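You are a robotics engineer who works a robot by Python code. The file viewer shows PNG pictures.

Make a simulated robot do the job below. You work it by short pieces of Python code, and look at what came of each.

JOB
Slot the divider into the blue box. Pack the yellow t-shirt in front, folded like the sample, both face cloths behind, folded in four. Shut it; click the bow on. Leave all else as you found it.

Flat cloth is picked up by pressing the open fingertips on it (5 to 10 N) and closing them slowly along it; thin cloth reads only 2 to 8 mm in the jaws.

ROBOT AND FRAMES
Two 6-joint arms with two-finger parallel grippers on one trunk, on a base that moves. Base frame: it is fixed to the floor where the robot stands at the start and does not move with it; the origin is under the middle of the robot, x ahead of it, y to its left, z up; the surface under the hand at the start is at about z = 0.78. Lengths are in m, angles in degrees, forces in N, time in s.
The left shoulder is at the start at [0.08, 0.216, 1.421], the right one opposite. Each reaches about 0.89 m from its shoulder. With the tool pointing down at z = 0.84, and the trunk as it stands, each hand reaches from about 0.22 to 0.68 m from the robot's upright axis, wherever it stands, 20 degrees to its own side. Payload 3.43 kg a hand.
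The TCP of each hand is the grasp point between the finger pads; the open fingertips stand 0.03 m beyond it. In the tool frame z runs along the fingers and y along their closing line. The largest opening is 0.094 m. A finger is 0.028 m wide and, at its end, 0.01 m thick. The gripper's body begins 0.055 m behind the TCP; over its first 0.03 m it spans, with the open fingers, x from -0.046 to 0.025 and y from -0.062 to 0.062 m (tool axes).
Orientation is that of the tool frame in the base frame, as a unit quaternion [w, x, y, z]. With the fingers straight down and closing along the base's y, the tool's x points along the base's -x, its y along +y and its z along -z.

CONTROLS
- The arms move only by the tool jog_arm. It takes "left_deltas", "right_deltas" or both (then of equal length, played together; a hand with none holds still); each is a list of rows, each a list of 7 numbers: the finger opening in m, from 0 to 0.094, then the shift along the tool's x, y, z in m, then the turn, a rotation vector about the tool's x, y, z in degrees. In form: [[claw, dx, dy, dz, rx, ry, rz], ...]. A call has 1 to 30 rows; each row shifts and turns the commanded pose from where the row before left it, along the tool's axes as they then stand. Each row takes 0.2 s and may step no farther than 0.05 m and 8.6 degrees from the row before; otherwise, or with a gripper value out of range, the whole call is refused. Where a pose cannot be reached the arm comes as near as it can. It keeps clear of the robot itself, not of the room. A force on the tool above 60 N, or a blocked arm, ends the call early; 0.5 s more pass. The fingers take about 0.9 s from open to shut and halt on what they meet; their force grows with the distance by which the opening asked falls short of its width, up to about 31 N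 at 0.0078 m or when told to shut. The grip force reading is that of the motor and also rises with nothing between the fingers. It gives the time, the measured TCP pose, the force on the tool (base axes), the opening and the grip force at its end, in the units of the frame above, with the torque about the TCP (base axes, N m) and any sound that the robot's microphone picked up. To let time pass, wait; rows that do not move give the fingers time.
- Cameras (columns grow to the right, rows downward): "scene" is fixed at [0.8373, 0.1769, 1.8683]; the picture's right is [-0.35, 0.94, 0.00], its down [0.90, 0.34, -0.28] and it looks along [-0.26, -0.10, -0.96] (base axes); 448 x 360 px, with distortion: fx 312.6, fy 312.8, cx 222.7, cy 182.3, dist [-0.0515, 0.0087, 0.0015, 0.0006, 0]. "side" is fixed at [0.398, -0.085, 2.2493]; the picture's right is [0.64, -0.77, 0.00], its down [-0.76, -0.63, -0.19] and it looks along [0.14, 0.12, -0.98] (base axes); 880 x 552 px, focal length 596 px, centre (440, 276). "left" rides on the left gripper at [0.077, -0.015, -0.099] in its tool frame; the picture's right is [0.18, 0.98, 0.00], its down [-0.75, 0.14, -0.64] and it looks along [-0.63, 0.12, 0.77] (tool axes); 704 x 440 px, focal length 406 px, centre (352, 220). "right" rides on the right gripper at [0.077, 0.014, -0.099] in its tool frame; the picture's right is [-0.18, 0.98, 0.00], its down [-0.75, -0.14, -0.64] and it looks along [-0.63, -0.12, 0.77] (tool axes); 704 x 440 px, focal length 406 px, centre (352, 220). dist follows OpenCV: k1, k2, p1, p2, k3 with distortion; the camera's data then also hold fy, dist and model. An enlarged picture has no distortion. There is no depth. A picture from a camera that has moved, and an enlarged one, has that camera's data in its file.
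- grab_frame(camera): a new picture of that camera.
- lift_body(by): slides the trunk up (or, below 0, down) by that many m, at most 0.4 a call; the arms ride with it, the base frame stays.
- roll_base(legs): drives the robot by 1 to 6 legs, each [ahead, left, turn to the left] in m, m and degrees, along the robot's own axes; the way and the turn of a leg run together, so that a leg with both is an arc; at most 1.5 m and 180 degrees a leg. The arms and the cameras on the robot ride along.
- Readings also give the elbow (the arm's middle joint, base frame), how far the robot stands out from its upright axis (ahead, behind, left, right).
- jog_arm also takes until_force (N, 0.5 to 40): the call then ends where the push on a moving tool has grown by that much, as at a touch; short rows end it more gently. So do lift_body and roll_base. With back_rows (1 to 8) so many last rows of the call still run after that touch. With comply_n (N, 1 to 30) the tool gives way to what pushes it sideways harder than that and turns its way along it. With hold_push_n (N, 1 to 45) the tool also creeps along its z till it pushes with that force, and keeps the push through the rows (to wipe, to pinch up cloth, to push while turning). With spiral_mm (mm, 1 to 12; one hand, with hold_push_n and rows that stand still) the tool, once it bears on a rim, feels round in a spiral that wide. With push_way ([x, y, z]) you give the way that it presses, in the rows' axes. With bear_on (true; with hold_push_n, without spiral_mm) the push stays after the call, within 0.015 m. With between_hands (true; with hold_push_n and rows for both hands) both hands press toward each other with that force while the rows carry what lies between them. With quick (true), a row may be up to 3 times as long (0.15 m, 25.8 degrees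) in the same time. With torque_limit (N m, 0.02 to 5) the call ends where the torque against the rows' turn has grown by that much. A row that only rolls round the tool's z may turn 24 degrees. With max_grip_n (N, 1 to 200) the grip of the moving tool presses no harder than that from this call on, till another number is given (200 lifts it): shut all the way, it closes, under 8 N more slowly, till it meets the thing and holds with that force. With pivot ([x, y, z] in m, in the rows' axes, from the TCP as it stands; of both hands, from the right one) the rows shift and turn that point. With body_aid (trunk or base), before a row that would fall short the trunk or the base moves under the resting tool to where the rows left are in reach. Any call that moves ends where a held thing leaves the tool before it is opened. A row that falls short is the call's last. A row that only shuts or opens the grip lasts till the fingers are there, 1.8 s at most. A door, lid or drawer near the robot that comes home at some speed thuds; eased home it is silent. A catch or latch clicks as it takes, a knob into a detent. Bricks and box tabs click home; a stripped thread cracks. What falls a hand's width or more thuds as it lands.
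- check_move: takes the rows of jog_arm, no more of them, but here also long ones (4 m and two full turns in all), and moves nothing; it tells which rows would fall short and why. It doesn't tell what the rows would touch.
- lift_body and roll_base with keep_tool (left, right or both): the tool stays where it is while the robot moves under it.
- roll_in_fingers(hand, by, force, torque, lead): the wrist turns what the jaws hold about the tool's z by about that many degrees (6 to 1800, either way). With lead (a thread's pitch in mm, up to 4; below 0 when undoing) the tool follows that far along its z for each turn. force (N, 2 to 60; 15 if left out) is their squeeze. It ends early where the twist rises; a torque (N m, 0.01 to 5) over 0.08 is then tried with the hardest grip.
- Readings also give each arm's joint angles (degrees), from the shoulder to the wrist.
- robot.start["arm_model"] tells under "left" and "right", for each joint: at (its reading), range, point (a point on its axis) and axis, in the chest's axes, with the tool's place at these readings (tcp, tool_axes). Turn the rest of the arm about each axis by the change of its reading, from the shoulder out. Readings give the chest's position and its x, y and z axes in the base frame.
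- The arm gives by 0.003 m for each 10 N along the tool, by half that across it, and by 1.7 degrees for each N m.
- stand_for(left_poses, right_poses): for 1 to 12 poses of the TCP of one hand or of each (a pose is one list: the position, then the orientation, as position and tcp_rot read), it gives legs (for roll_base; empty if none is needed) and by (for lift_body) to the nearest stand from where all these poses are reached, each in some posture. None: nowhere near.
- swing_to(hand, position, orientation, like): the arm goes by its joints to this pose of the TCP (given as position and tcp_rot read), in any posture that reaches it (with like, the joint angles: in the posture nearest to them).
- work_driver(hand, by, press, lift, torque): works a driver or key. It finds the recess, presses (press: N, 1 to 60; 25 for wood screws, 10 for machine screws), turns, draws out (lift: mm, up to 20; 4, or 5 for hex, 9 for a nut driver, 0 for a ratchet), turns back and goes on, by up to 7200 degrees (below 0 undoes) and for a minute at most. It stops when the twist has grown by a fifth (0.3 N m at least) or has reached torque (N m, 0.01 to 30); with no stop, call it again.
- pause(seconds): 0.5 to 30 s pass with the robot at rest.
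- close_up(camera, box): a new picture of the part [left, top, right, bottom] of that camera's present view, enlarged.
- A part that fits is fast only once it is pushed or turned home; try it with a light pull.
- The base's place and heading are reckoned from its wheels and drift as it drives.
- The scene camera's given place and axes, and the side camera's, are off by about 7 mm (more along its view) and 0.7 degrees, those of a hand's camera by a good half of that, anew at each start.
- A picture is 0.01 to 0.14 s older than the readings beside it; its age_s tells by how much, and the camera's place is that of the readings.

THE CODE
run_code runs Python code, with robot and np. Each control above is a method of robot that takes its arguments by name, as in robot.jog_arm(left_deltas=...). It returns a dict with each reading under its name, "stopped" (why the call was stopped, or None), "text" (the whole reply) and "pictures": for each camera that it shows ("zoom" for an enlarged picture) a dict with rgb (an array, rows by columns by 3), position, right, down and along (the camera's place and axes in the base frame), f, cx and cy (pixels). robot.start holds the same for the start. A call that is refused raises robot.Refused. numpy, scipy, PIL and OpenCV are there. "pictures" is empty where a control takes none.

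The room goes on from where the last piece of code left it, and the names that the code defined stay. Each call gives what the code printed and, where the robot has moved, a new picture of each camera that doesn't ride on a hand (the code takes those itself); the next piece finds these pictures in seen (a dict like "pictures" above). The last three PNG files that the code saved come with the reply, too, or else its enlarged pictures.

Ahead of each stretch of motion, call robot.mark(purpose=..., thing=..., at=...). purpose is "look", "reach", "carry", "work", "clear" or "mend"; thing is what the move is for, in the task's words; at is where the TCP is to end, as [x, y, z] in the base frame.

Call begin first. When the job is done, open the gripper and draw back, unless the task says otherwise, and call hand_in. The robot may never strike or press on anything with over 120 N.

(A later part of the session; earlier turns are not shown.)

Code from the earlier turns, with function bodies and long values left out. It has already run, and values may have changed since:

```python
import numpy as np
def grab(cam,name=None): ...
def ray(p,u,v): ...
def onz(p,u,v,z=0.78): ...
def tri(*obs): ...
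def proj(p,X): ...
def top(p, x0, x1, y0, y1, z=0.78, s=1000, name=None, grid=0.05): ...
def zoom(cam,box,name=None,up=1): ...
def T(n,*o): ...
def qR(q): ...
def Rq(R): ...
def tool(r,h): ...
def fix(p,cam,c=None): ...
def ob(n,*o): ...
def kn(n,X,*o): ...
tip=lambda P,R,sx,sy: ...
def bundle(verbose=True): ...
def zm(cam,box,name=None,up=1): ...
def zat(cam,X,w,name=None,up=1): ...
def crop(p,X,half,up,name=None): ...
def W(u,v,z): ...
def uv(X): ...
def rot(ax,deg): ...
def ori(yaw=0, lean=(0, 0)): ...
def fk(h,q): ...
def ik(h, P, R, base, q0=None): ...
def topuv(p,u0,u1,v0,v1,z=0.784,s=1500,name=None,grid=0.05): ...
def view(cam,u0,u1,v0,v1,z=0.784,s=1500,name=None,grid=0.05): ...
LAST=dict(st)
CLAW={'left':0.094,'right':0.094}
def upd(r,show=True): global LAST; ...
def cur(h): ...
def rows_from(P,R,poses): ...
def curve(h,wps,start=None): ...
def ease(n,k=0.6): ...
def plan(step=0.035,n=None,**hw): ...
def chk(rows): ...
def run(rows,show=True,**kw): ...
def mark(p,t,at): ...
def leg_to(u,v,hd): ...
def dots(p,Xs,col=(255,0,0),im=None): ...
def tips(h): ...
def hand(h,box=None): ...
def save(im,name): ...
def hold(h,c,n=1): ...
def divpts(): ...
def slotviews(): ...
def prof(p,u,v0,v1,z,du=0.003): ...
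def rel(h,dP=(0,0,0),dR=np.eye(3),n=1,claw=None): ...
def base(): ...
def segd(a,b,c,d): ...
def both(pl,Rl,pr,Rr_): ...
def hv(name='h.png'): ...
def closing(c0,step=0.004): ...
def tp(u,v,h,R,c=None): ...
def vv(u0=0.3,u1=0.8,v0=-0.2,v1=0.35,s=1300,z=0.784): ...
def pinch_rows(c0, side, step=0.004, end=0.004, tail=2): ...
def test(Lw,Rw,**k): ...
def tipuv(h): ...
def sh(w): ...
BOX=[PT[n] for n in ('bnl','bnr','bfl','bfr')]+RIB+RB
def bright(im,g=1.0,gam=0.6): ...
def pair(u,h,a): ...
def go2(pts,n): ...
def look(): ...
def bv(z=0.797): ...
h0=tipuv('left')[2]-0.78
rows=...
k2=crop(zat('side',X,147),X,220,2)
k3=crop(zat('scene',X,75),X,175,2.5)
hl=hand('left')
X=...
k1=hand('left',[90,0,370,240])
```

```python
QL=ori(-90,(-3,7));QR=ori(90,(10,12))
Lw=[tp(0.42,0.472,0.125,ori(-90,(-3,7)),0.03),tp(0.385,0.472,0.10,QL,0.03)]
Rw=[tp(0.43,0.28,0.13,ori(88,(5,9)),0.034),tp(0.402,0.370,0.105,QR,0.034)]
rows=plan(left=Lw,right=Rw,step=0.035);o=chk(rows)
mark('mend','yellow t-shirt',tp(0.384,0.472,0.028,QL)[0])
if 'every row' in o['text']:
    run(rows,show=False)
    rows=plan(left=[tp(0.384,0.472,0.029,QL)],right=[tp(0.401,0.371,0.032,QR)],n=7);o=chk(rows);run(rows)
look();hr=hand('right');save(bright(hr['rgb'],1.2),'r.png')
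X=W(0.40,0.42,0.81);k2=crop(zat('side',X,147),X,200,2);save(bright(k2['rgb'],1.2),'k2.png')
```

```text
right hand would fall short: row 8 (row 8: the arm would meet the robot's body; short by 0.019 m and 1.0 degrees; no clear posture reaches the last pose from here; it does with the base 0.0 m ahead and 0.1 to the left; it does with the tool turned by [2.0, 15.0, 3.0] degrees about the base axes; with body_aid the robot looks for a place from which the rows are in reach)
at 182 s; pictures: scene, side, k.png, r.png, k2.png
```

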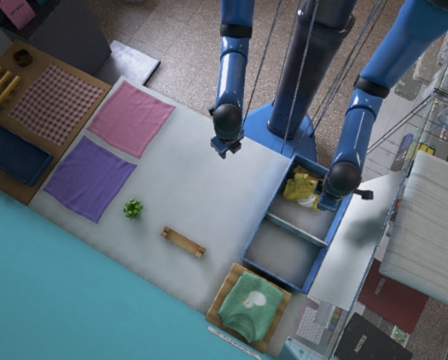

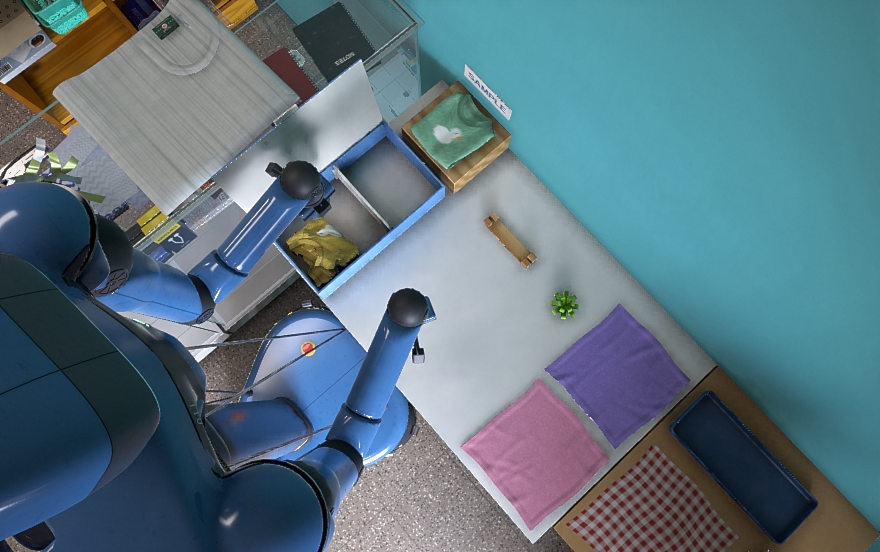

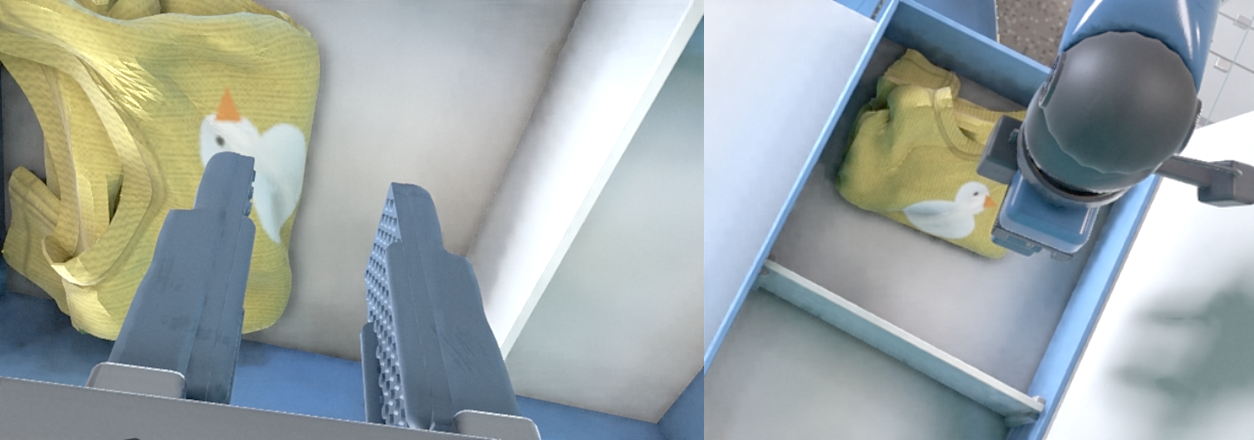

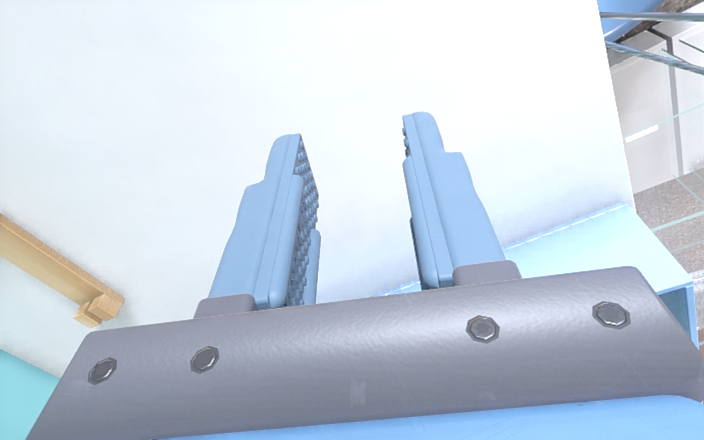

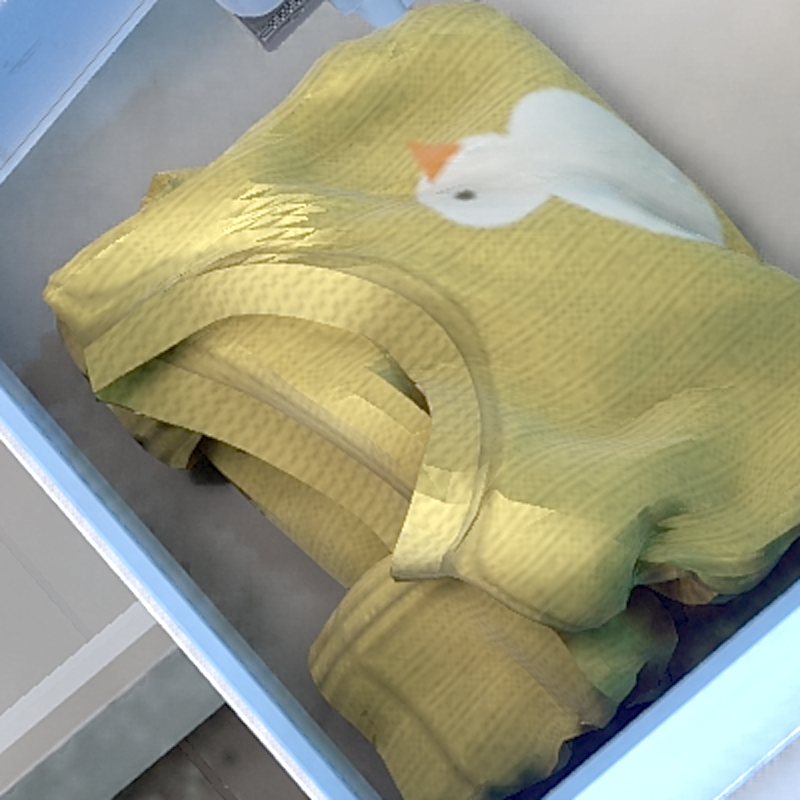

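```python
upd(robot.roll_base(legs=[[-0.05,0.0,0.0]]),False)
QL=ori(-90,(-3,7));QR=ori(90,(14,12))
Lw=[tp(0.40,0.472,0.115,ori(-90,(-3,7)),0.03),tp(0.385,0.472,0.09,QL,0.03),tp(0.384,0.472,0.029,QL,0.03)]
Rw=[tp(0.41,0.30,0.13,ori(88,(8,10)),0.034),tp(0.402,0.370,0.10,QR,0.034),tp(0.401,0.371,0.033,QR,0.034)]
r1=plan(left=Lw[:2],right=Rw[:2],step=0.035);o=chk(r1)
if 'every row' in o['text']:
    run(r1)
    hl=hand('left');hr=hand('right');save(np.hstack([dots(hl,BOX),dots(hr,BOX)]),'h.png')
```

```text
every row is in reach
t 185.7 stopped None chest [0.0663, 0.1989, 1.4605]
  left [0.3894 0.4685 0.8981] F [1.6, -1.2, -0.5] T [0.24, 0.2, -0.01] gap 0.031 g 0.1 q [4.8, -11.3, 0.0, 108.5, -7.3, -99.9, -95.5]
  right [0.3978 0.3638 0.9073] F [0.6, -2.5, -0.1] T [0.17, 0.14, 0.21] gap 0.0342 g 0.1 q [-55.0, 7.9, 0.0, 87.9, -4.3, -78.1, -35.2]
at 186 s; pictures: scene, side, h.png
```

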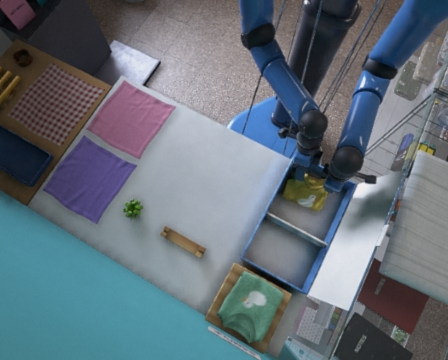

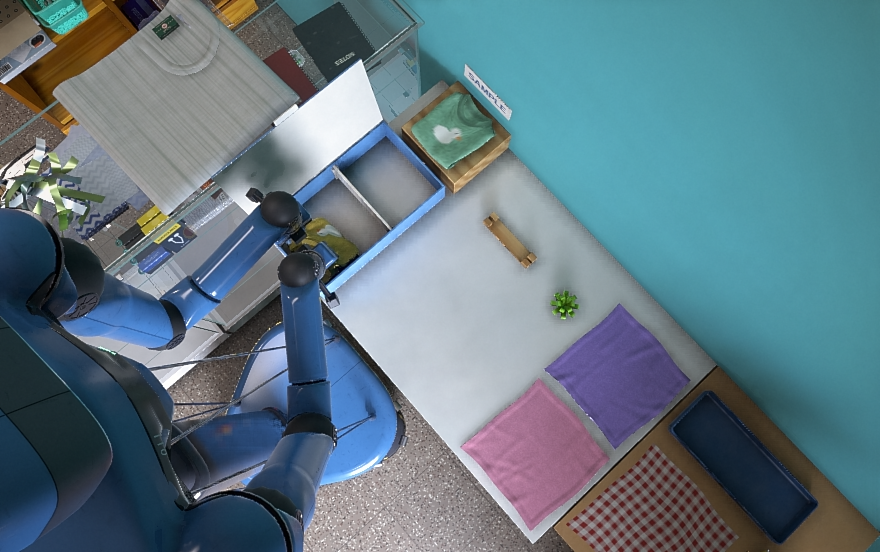

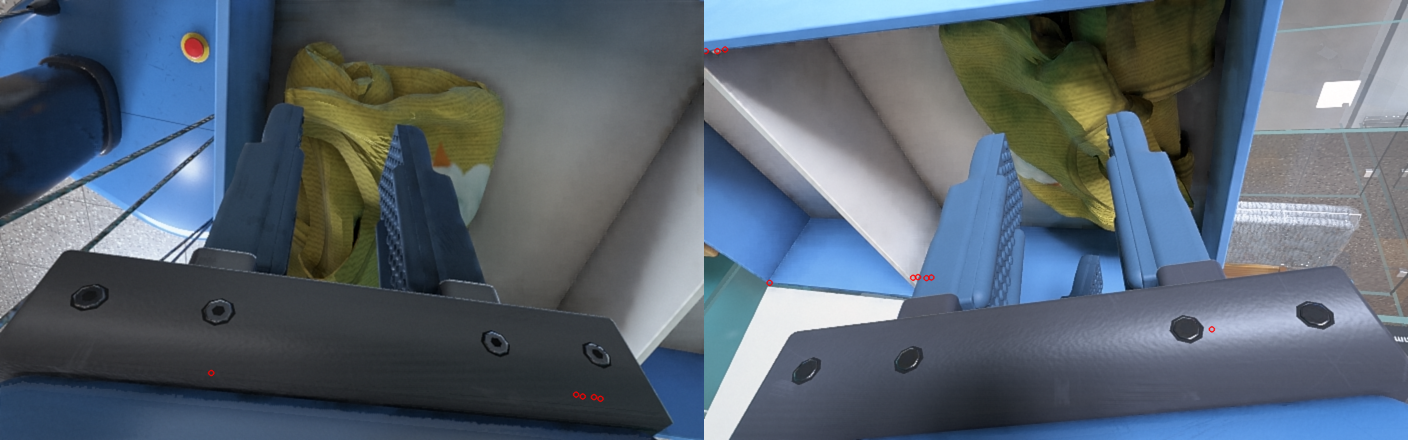

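```python
rows=plan(left=[tp(0.383,0.472,0.029,QL)],right=[tp(0.400,0.372,0.034,QR)],n=7);o=chk(rows)
if 'every row' in o['text']: run(rows)
look();hr=hand('right');save(bright(hr['rgb'],1.2),'r.png')
X=W(0.40,0.42,0.81);k2=crop(zat('side',X,147),X,200,2);save(bright(k2['rgb'],1.2),'k2.png')
```

```text
every row is in reach
t 187.9 stopped None chest [0.0659, 0.1991, 1.4605]
  left [0.3851 0.4687 0.8392] F [3.9, -0.4, 1.5] T [0.03, 0.46, -0.04] gap 0.0302 g 0.0 q [5.0, -11.5, 0.0, 98.1, -7.0, -88.8, -94.7]
  right [0.3931 0.366  0.842 ] F [-0.9, 0.0, 2.1] T [-0.06, 0.14, -0.06] gap 0.0342 g 0.0 q [-55.9, 8.9, 0.0, 74.8, -5.4, -65.7, -32.6]
at 188 s; pictures: scene, side, k.png, r.png, k2.png
```

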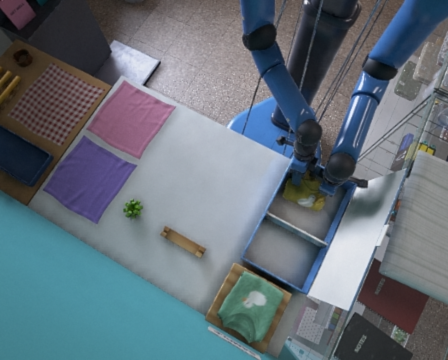

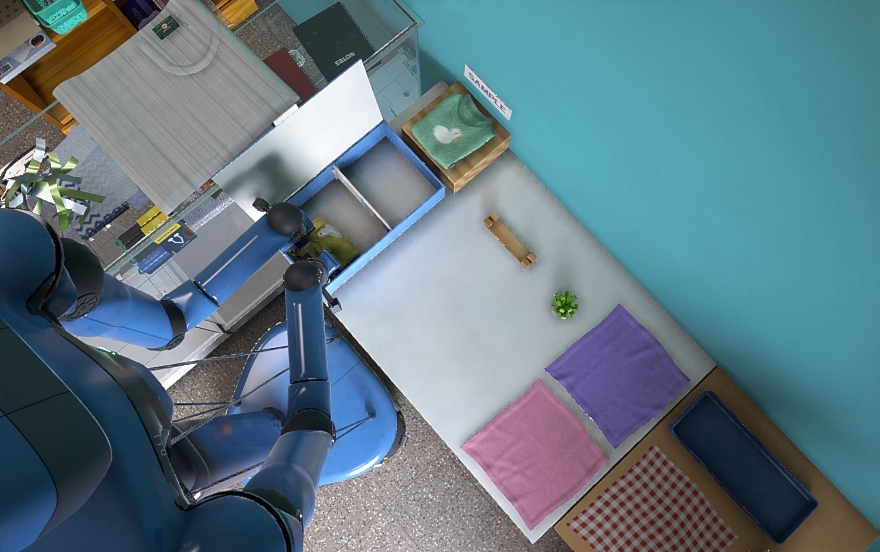

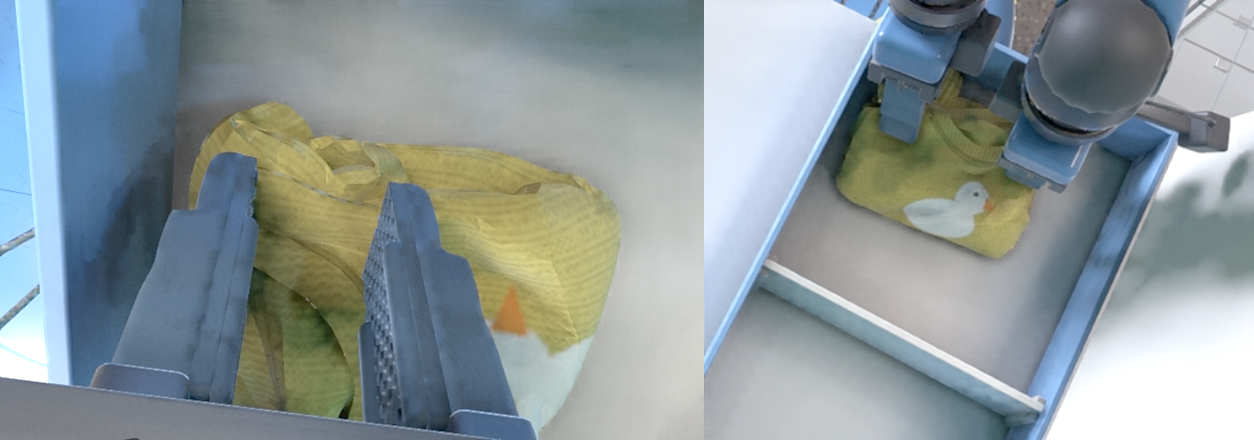

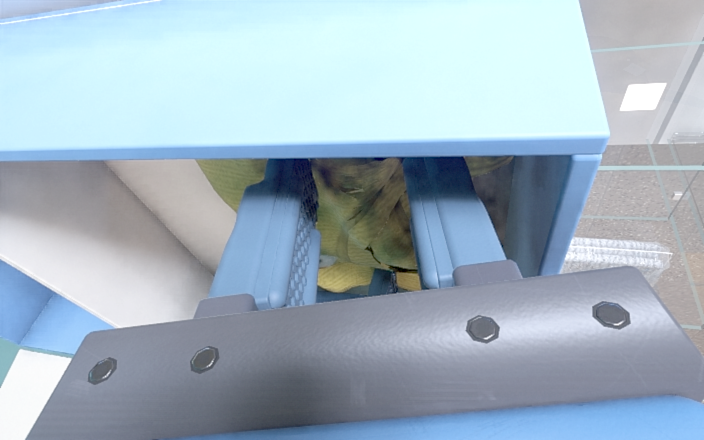

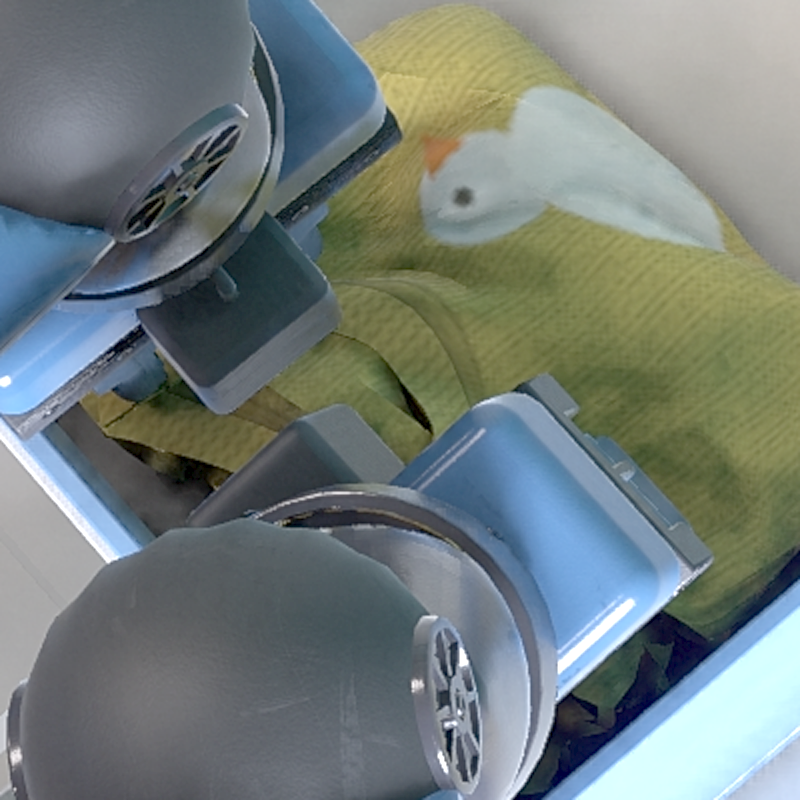

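```python
a=pinch_rows(0.03,0.5,step=0.0034,tail=2);b=pinch_rows(0.034,-0.5,step=0.004,tail=2)
a[0][3]+=0.0015;b[0][3]+=0.0015;print(len(a),len(b))
run({'left':a,'right':b})
tl,tr=tipuv('left'),tipuv('right');print(tl,tr)
if LAST['left_finger_gap']>0.002 and LAST['right_finger_gap']>0.002:
    rows=plan(left=[tp(tl[0]+0.008,tl[1],0.06,ori(-90,(-3,7))),tp(tl[0]+0.03,tl[1],0.085,ori(-90,(-5,7)))],right=[tp(tr[0]+0.006,tr[1],0.06,ori(90,(8,12))),tp(tr[0]+0.025,tr[1],0.085,ori(90,(0,12)))],n=7);o=chk(rows);run(rows)
look();hr=hand('right');save(bright(hr['rgb'],1.2),'r.png')
X=W(0.40,0.42,0.81);k2=crop(zat('side',X,147),X,200,2);save(bright(k2['rgb'],1.2),'k2.png')
```

```text
9 9
t 192.0 stopped None chest [0.0657, 0.1991, 1.4605]
  left [0.391  0.469  0.8379] F [3.0, 0.5, 3.2] T [-0.13, 0.29, 0.0] gap 0.0029 g 10.0 q [5.0, -10.4, 0.0, 96.9, -7.0, -88.8, -94.7]
  right [0.4011 0.3657 0.8425] F [-1.5, 0.8, 0.5] T [-0.03, 0.09, 0.1] gap 0.009 g 23.3 q [-54.8, 9.6, 0.0, 73.9, -4.8, -65.5, -33.9]
[0.3895 0.4726 0.8082] [0.4084 0.372  0.8141]
every row is in reach
t 194.1 stopped None chest [0.0659, 0.1993, 1.4605]
  left [0.4226 0.4688 0.8938] F [1.2, -2.6, 0.4] T [0.2, -0.02, -0.13] gap 0.0025 g 9.7 q [4.1, -5.0, 0.0, 101.7, -7.6, -101.2, -95.1]
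  right [0.434  0.3661 0.8936] F [0.7, -0.5, -1.4] T [0.06, 0.2, -0.02] gap 0.0086 g 22.7 q [-46.4, 17.4, 0.0, 73.5, 8.6, -82.5, -44.5]
at 195 s; pictures: scene, side, k.png, r.png, k2.png
```

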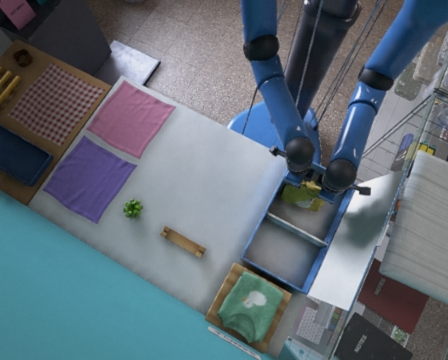

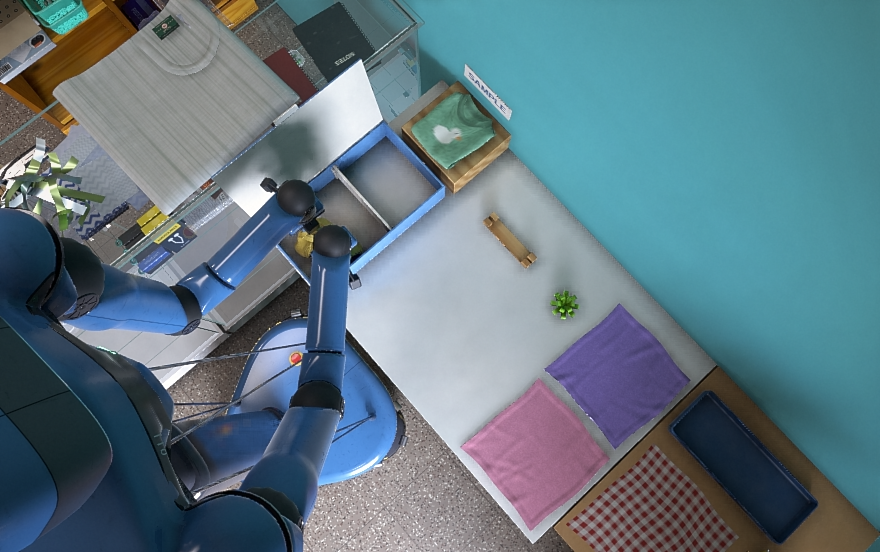

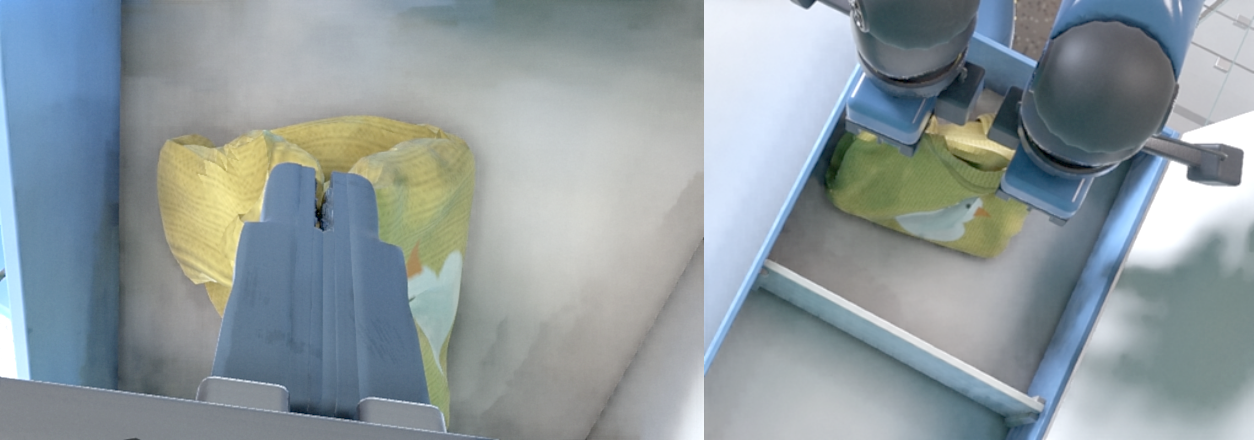

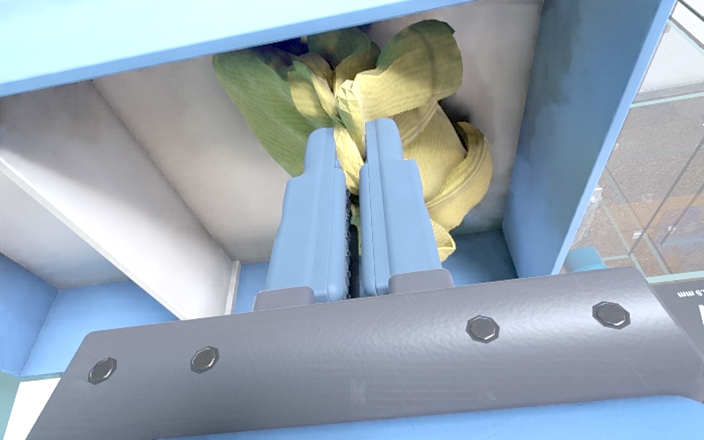

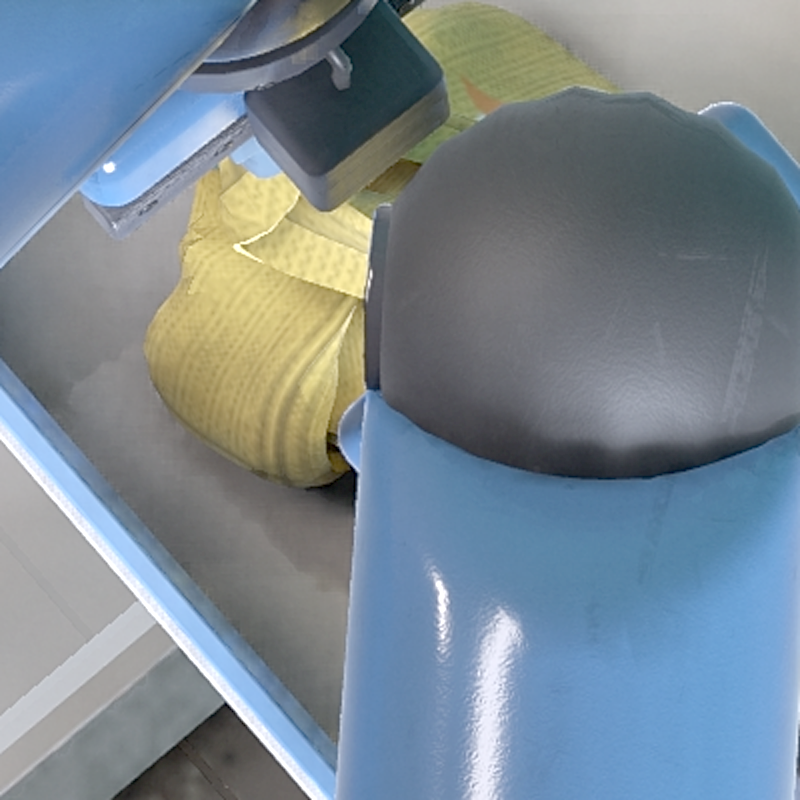

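```python
run({'right':hold('right',0.03,1)})
look();hr=hand('right');save(bright(hr['rgb'],1.2),'r.png')
X=W(0.42,0.39,0.84);k3=crop(zat('scene',X,75),X,175,2.2);save(bright(k3['rgb'],1.2),'k3.png')
```

```text
t 198.3 stopped None chest [0.0662, 0.1991, 1.4605]
  left [0.4225 0.4686 0.8935] F [1.4, -2.7, 0.4] T [0.22, 0.01, -0.12] gap 0.0025 g 9.6 q [4.1, -5.1, 0.0, 101.7, -7.6, -101.2, -95.0]
  right [0.4342 0.3662 0.8943] F [0.7, -0.5, -1.5] T [0.04, 0.24, -0.04] gap 0.0295 g 0.2 q [-46.4, 17.4, 0.0, 73.6, 8.5, -82.6, -44.5]
at 199 s; pictures: scene, side, k.png, r.png, k3.png
```

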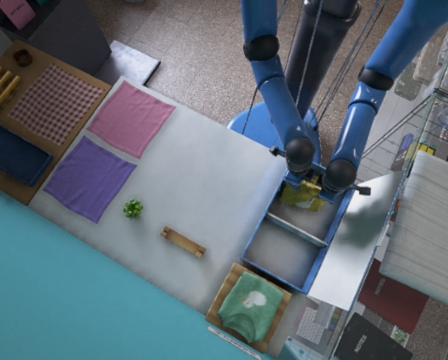

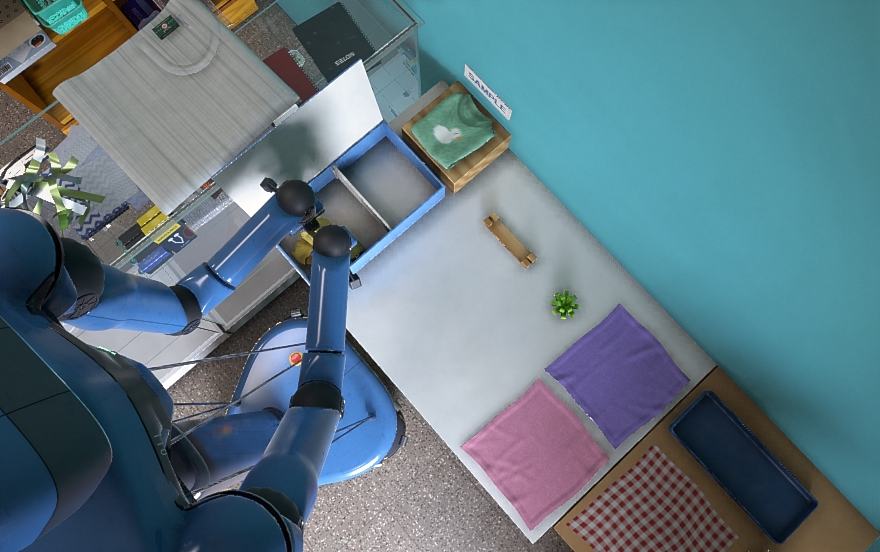

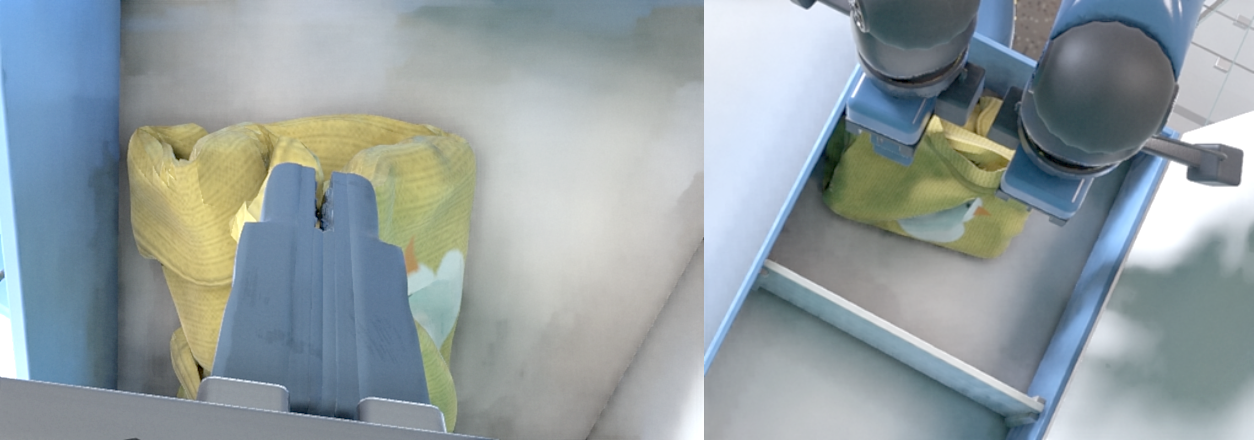

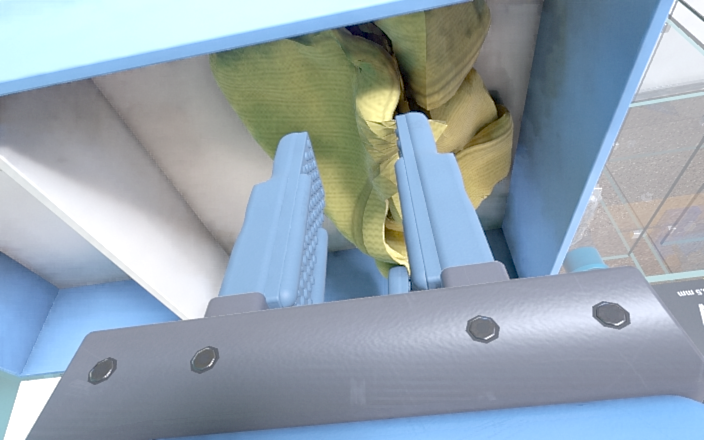

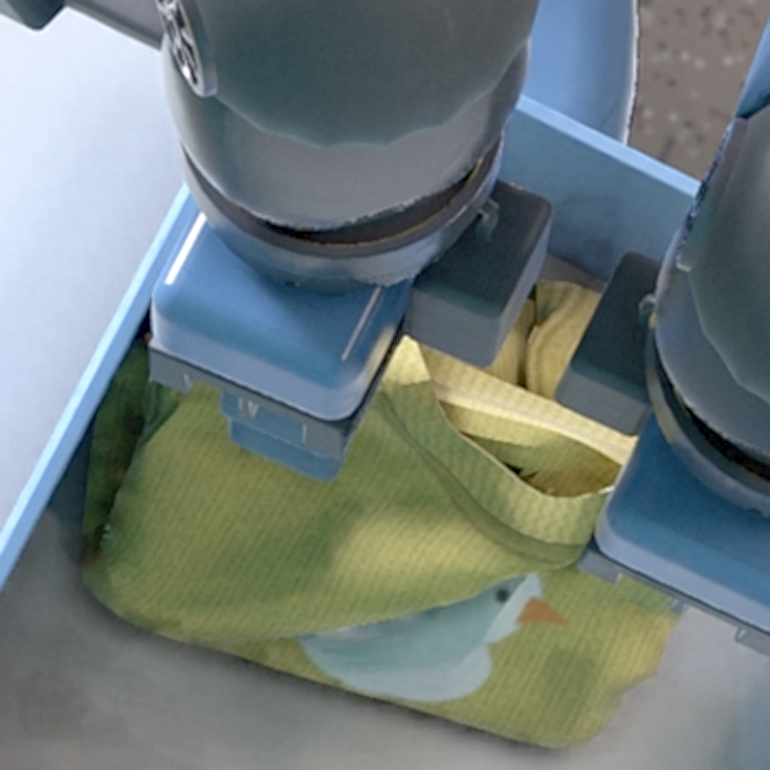

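```python
k1=hand('right',[280,10,560,260]);save(bright(k1['rgb'],1.0,0.8),'k1.png')
X=W(0.41,0.39,0.84);k2=crop(zat('side',X,147),X,200,2);save(bright(k2['rgb'],1.2),'k2.png')
for z in (0.83,0.84,0.85,0.86):
    X=onz(k3,408,336,z);print(z,uv(X),np.round(proj(k1,X)),'seam',uv(onz(k3,378,392,z)),np.round(proj(k1,onz(k3,378,392,z))))
```

```text
0.83 [0.4007 0.3899 0.83  ] [380. 196.] seam [0.4185 0.3894 0.83  ] [309. 207.]
0.84 [0.4045 0.389  0.84  ] [371. 222.] seam [0.4222 0.3885 0.84  ] [298. 232.]
0.85 [0.4084 0.3881 0.85  ] [361. 250.] seam [0.4259 0.3876 0.85  ] [286. 260.]
0.86 [0.4122 0.3872 0.86  ] [350. 280.] seam [0.4296 0.3868 0.86  ] [274. 290.]
at 199 s; pictures: k1.png, k2.png
```

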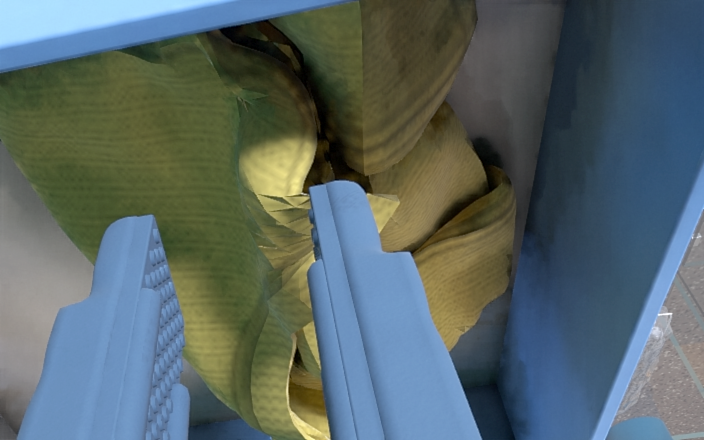

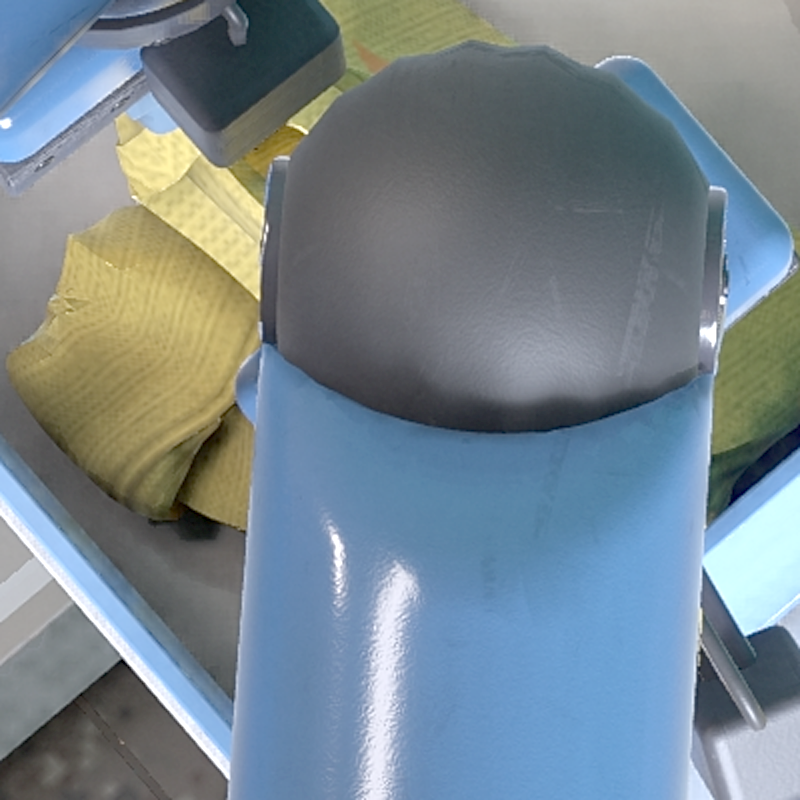

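```python
tl,tr=tipuv('left'),tipuv('right');print(tl,tr)
rows=plan(left=[tp(0.455,tl[1],0.108,ori(-90,(-3,7))),tp(0.485,tl[1],0.125,ori(-90,(-3,7)))],right=[tp(0.455,tr[1],0.11,ori(90,(0,12)),0.04),tp(0.475,tr[1],0.125,ori(90,(0,12)),0.046)],n=7);o=chk(rows);run(rows)
look();k1=hand('right',[220,0,560,260]);save(bright(k1['rgb'],1.0,0.8),'k1.png')
X=W(0.46,0.39,0.86);k3=crop(zat('scene',X,75),X,175,2.2);save(bright(k3['rgb'],1.2),'k3.png')
```

```text
[0.4199 0.4723 0.8638] [0.434  0.3725 0.865 ]
every row is in reach
t 200.6 stopped None chest [0.0664, 0.1991, 1.4605]
  left [0.4868 0.4684 0.9345] F [1.8, 1.3, -1.0] T [-0.27, 0.21, -0.08] gap 0.0025 g 9.2 q [3.6, 4.2, 0.0, 98.9, -7.3, -105.6, -95.1]
  right [0.4748 0.3663 0.934 ] F [1.0, -0.9, -2.0] T [0.11, 0.14, 0.13] gap 0.0446 g 0.0 q [-43.2, 22.3, 0.0, 73.6, 8.5, -87.9, -46.6]
at 201 s; pictures: scene, side, k.png, k1.png, k3.png
```

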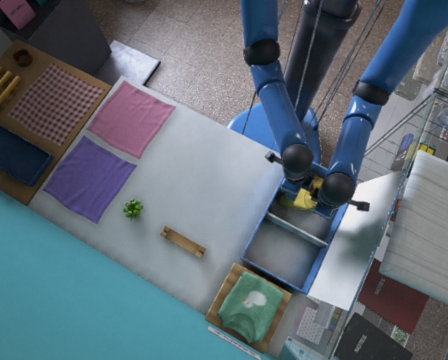

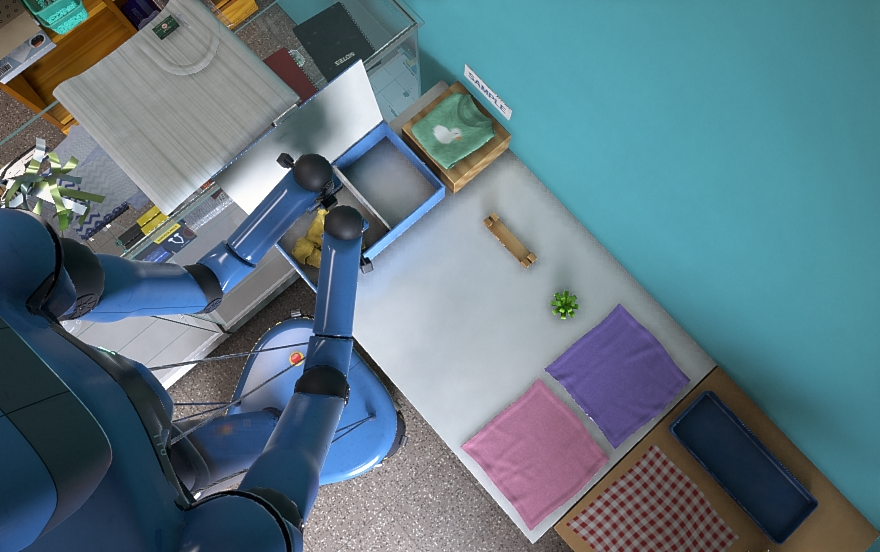

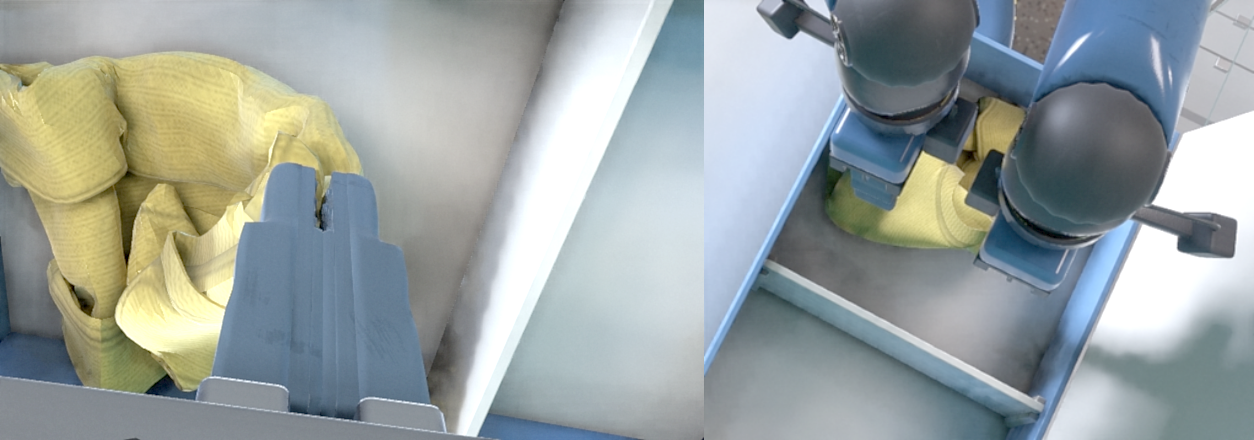

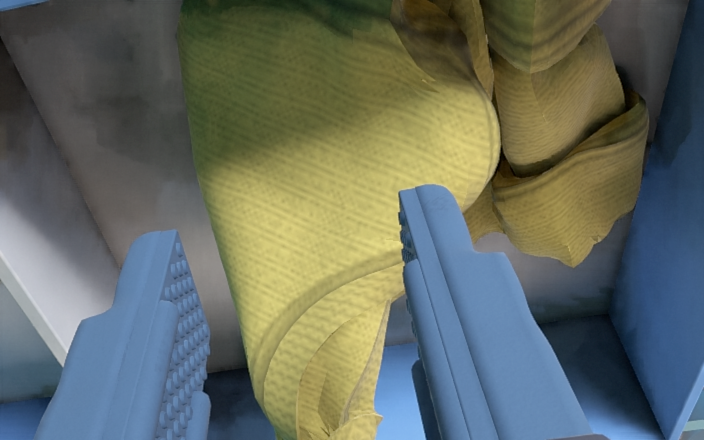

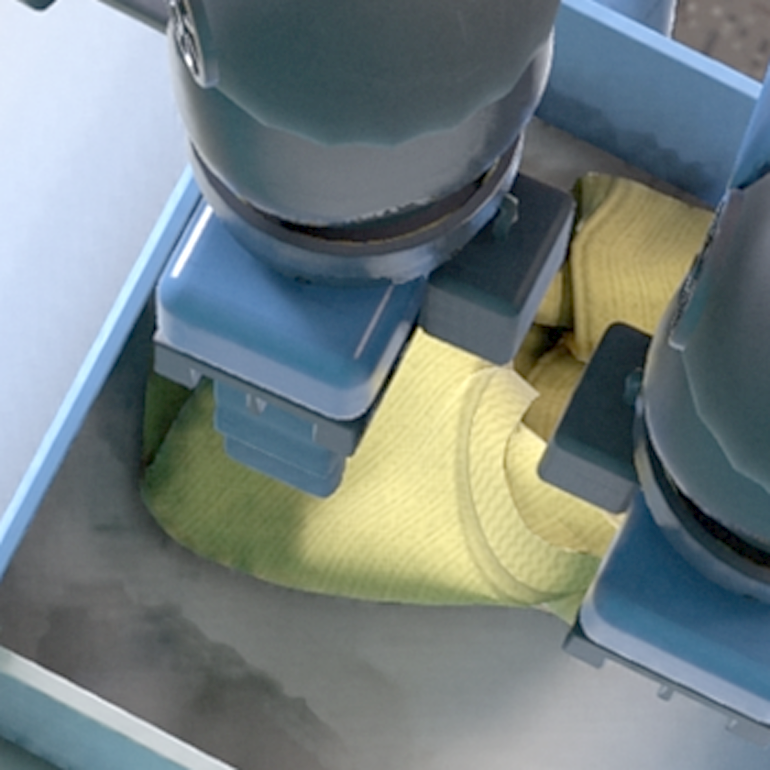

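```python
import inspect
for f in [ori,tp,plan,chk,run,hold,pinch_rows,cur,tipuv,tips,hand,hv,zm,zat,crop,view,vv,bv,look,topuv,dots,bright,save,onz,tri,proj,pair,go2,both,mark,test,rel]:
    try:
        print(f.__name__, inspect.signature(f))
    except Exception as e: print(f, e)
print(tipuv('left'),tipuv('right'),CLAW)
```

```text
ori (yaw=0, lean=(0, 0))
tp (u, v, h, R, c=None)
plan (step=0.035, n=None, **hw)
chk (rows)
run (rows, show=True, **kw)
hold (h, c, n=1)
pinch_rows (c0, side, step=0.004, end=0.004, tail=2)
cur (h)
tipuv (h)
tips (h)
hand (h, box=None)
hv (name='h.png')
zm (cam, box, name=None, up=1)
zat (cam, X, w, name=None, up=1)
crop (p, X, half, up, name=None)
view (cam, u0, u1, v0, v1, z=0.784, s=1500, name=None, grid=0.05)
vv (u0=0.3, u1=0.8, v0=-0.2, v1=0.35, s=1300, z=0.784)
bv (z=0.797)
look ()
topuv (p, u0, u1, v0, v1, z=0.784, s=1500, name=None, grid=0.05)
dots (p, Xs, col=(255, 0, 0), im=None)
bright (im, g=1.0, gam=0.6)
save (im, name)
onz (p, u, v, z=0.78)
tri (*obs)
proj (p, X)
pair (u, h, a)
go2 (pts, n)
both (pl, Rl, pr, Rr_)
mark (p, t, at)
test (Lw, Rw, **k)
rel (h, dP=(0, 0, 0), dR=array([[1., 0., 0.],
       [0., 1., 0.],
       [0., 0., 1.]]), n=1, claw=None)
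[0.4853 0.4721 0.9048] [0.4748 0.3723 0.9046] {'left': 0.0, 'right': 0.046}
at 201 s; pictures: none, as the robot has not moved
```

```python
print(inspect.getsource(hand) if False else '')
pr=hand('right'); pl=hand('left')
save(bright(pr['rgb']),'r.png'); save(bright(pl['rgb']),'l.png')
ps=zat('scene',W(0.45,0.43,0.84),70,'s.png')
```

```text
at 201 s; pictures: r.png, l.png, s.png
```

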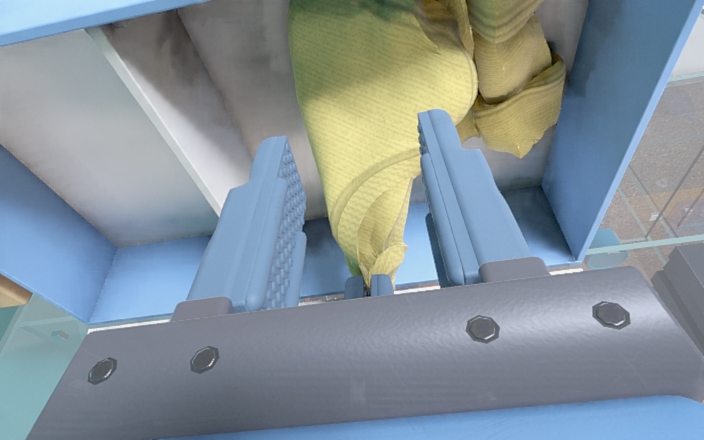

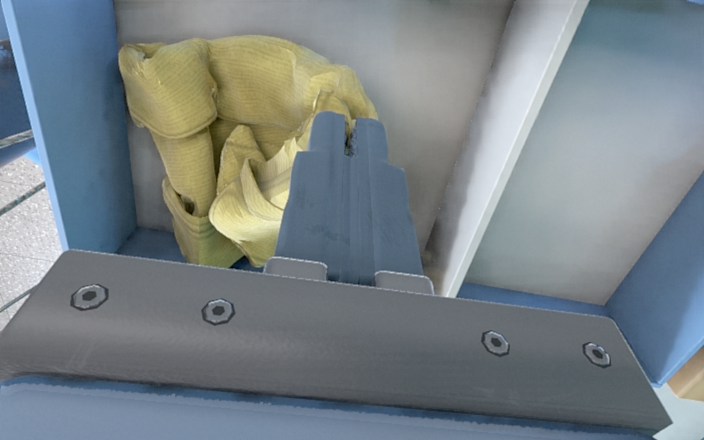

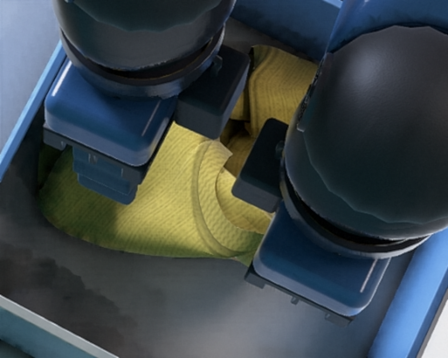

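```python
k1=zm('right',[260,0,600,300],'r.png',up=1)
k2=zm('left',[100,20,400,280],'l.png',up=1)
k3=zat('side',W(0.45,0.43,0.84),100,'s.png')
print(k1['rgb'].shape,k2['rgb'].shape,k3['rgb'].shape)
```

```text
(440, 704, 3) (440, 704, 3) (552, 880, 3)
at 201 s; pictures: r.png, l.png, s.png
```

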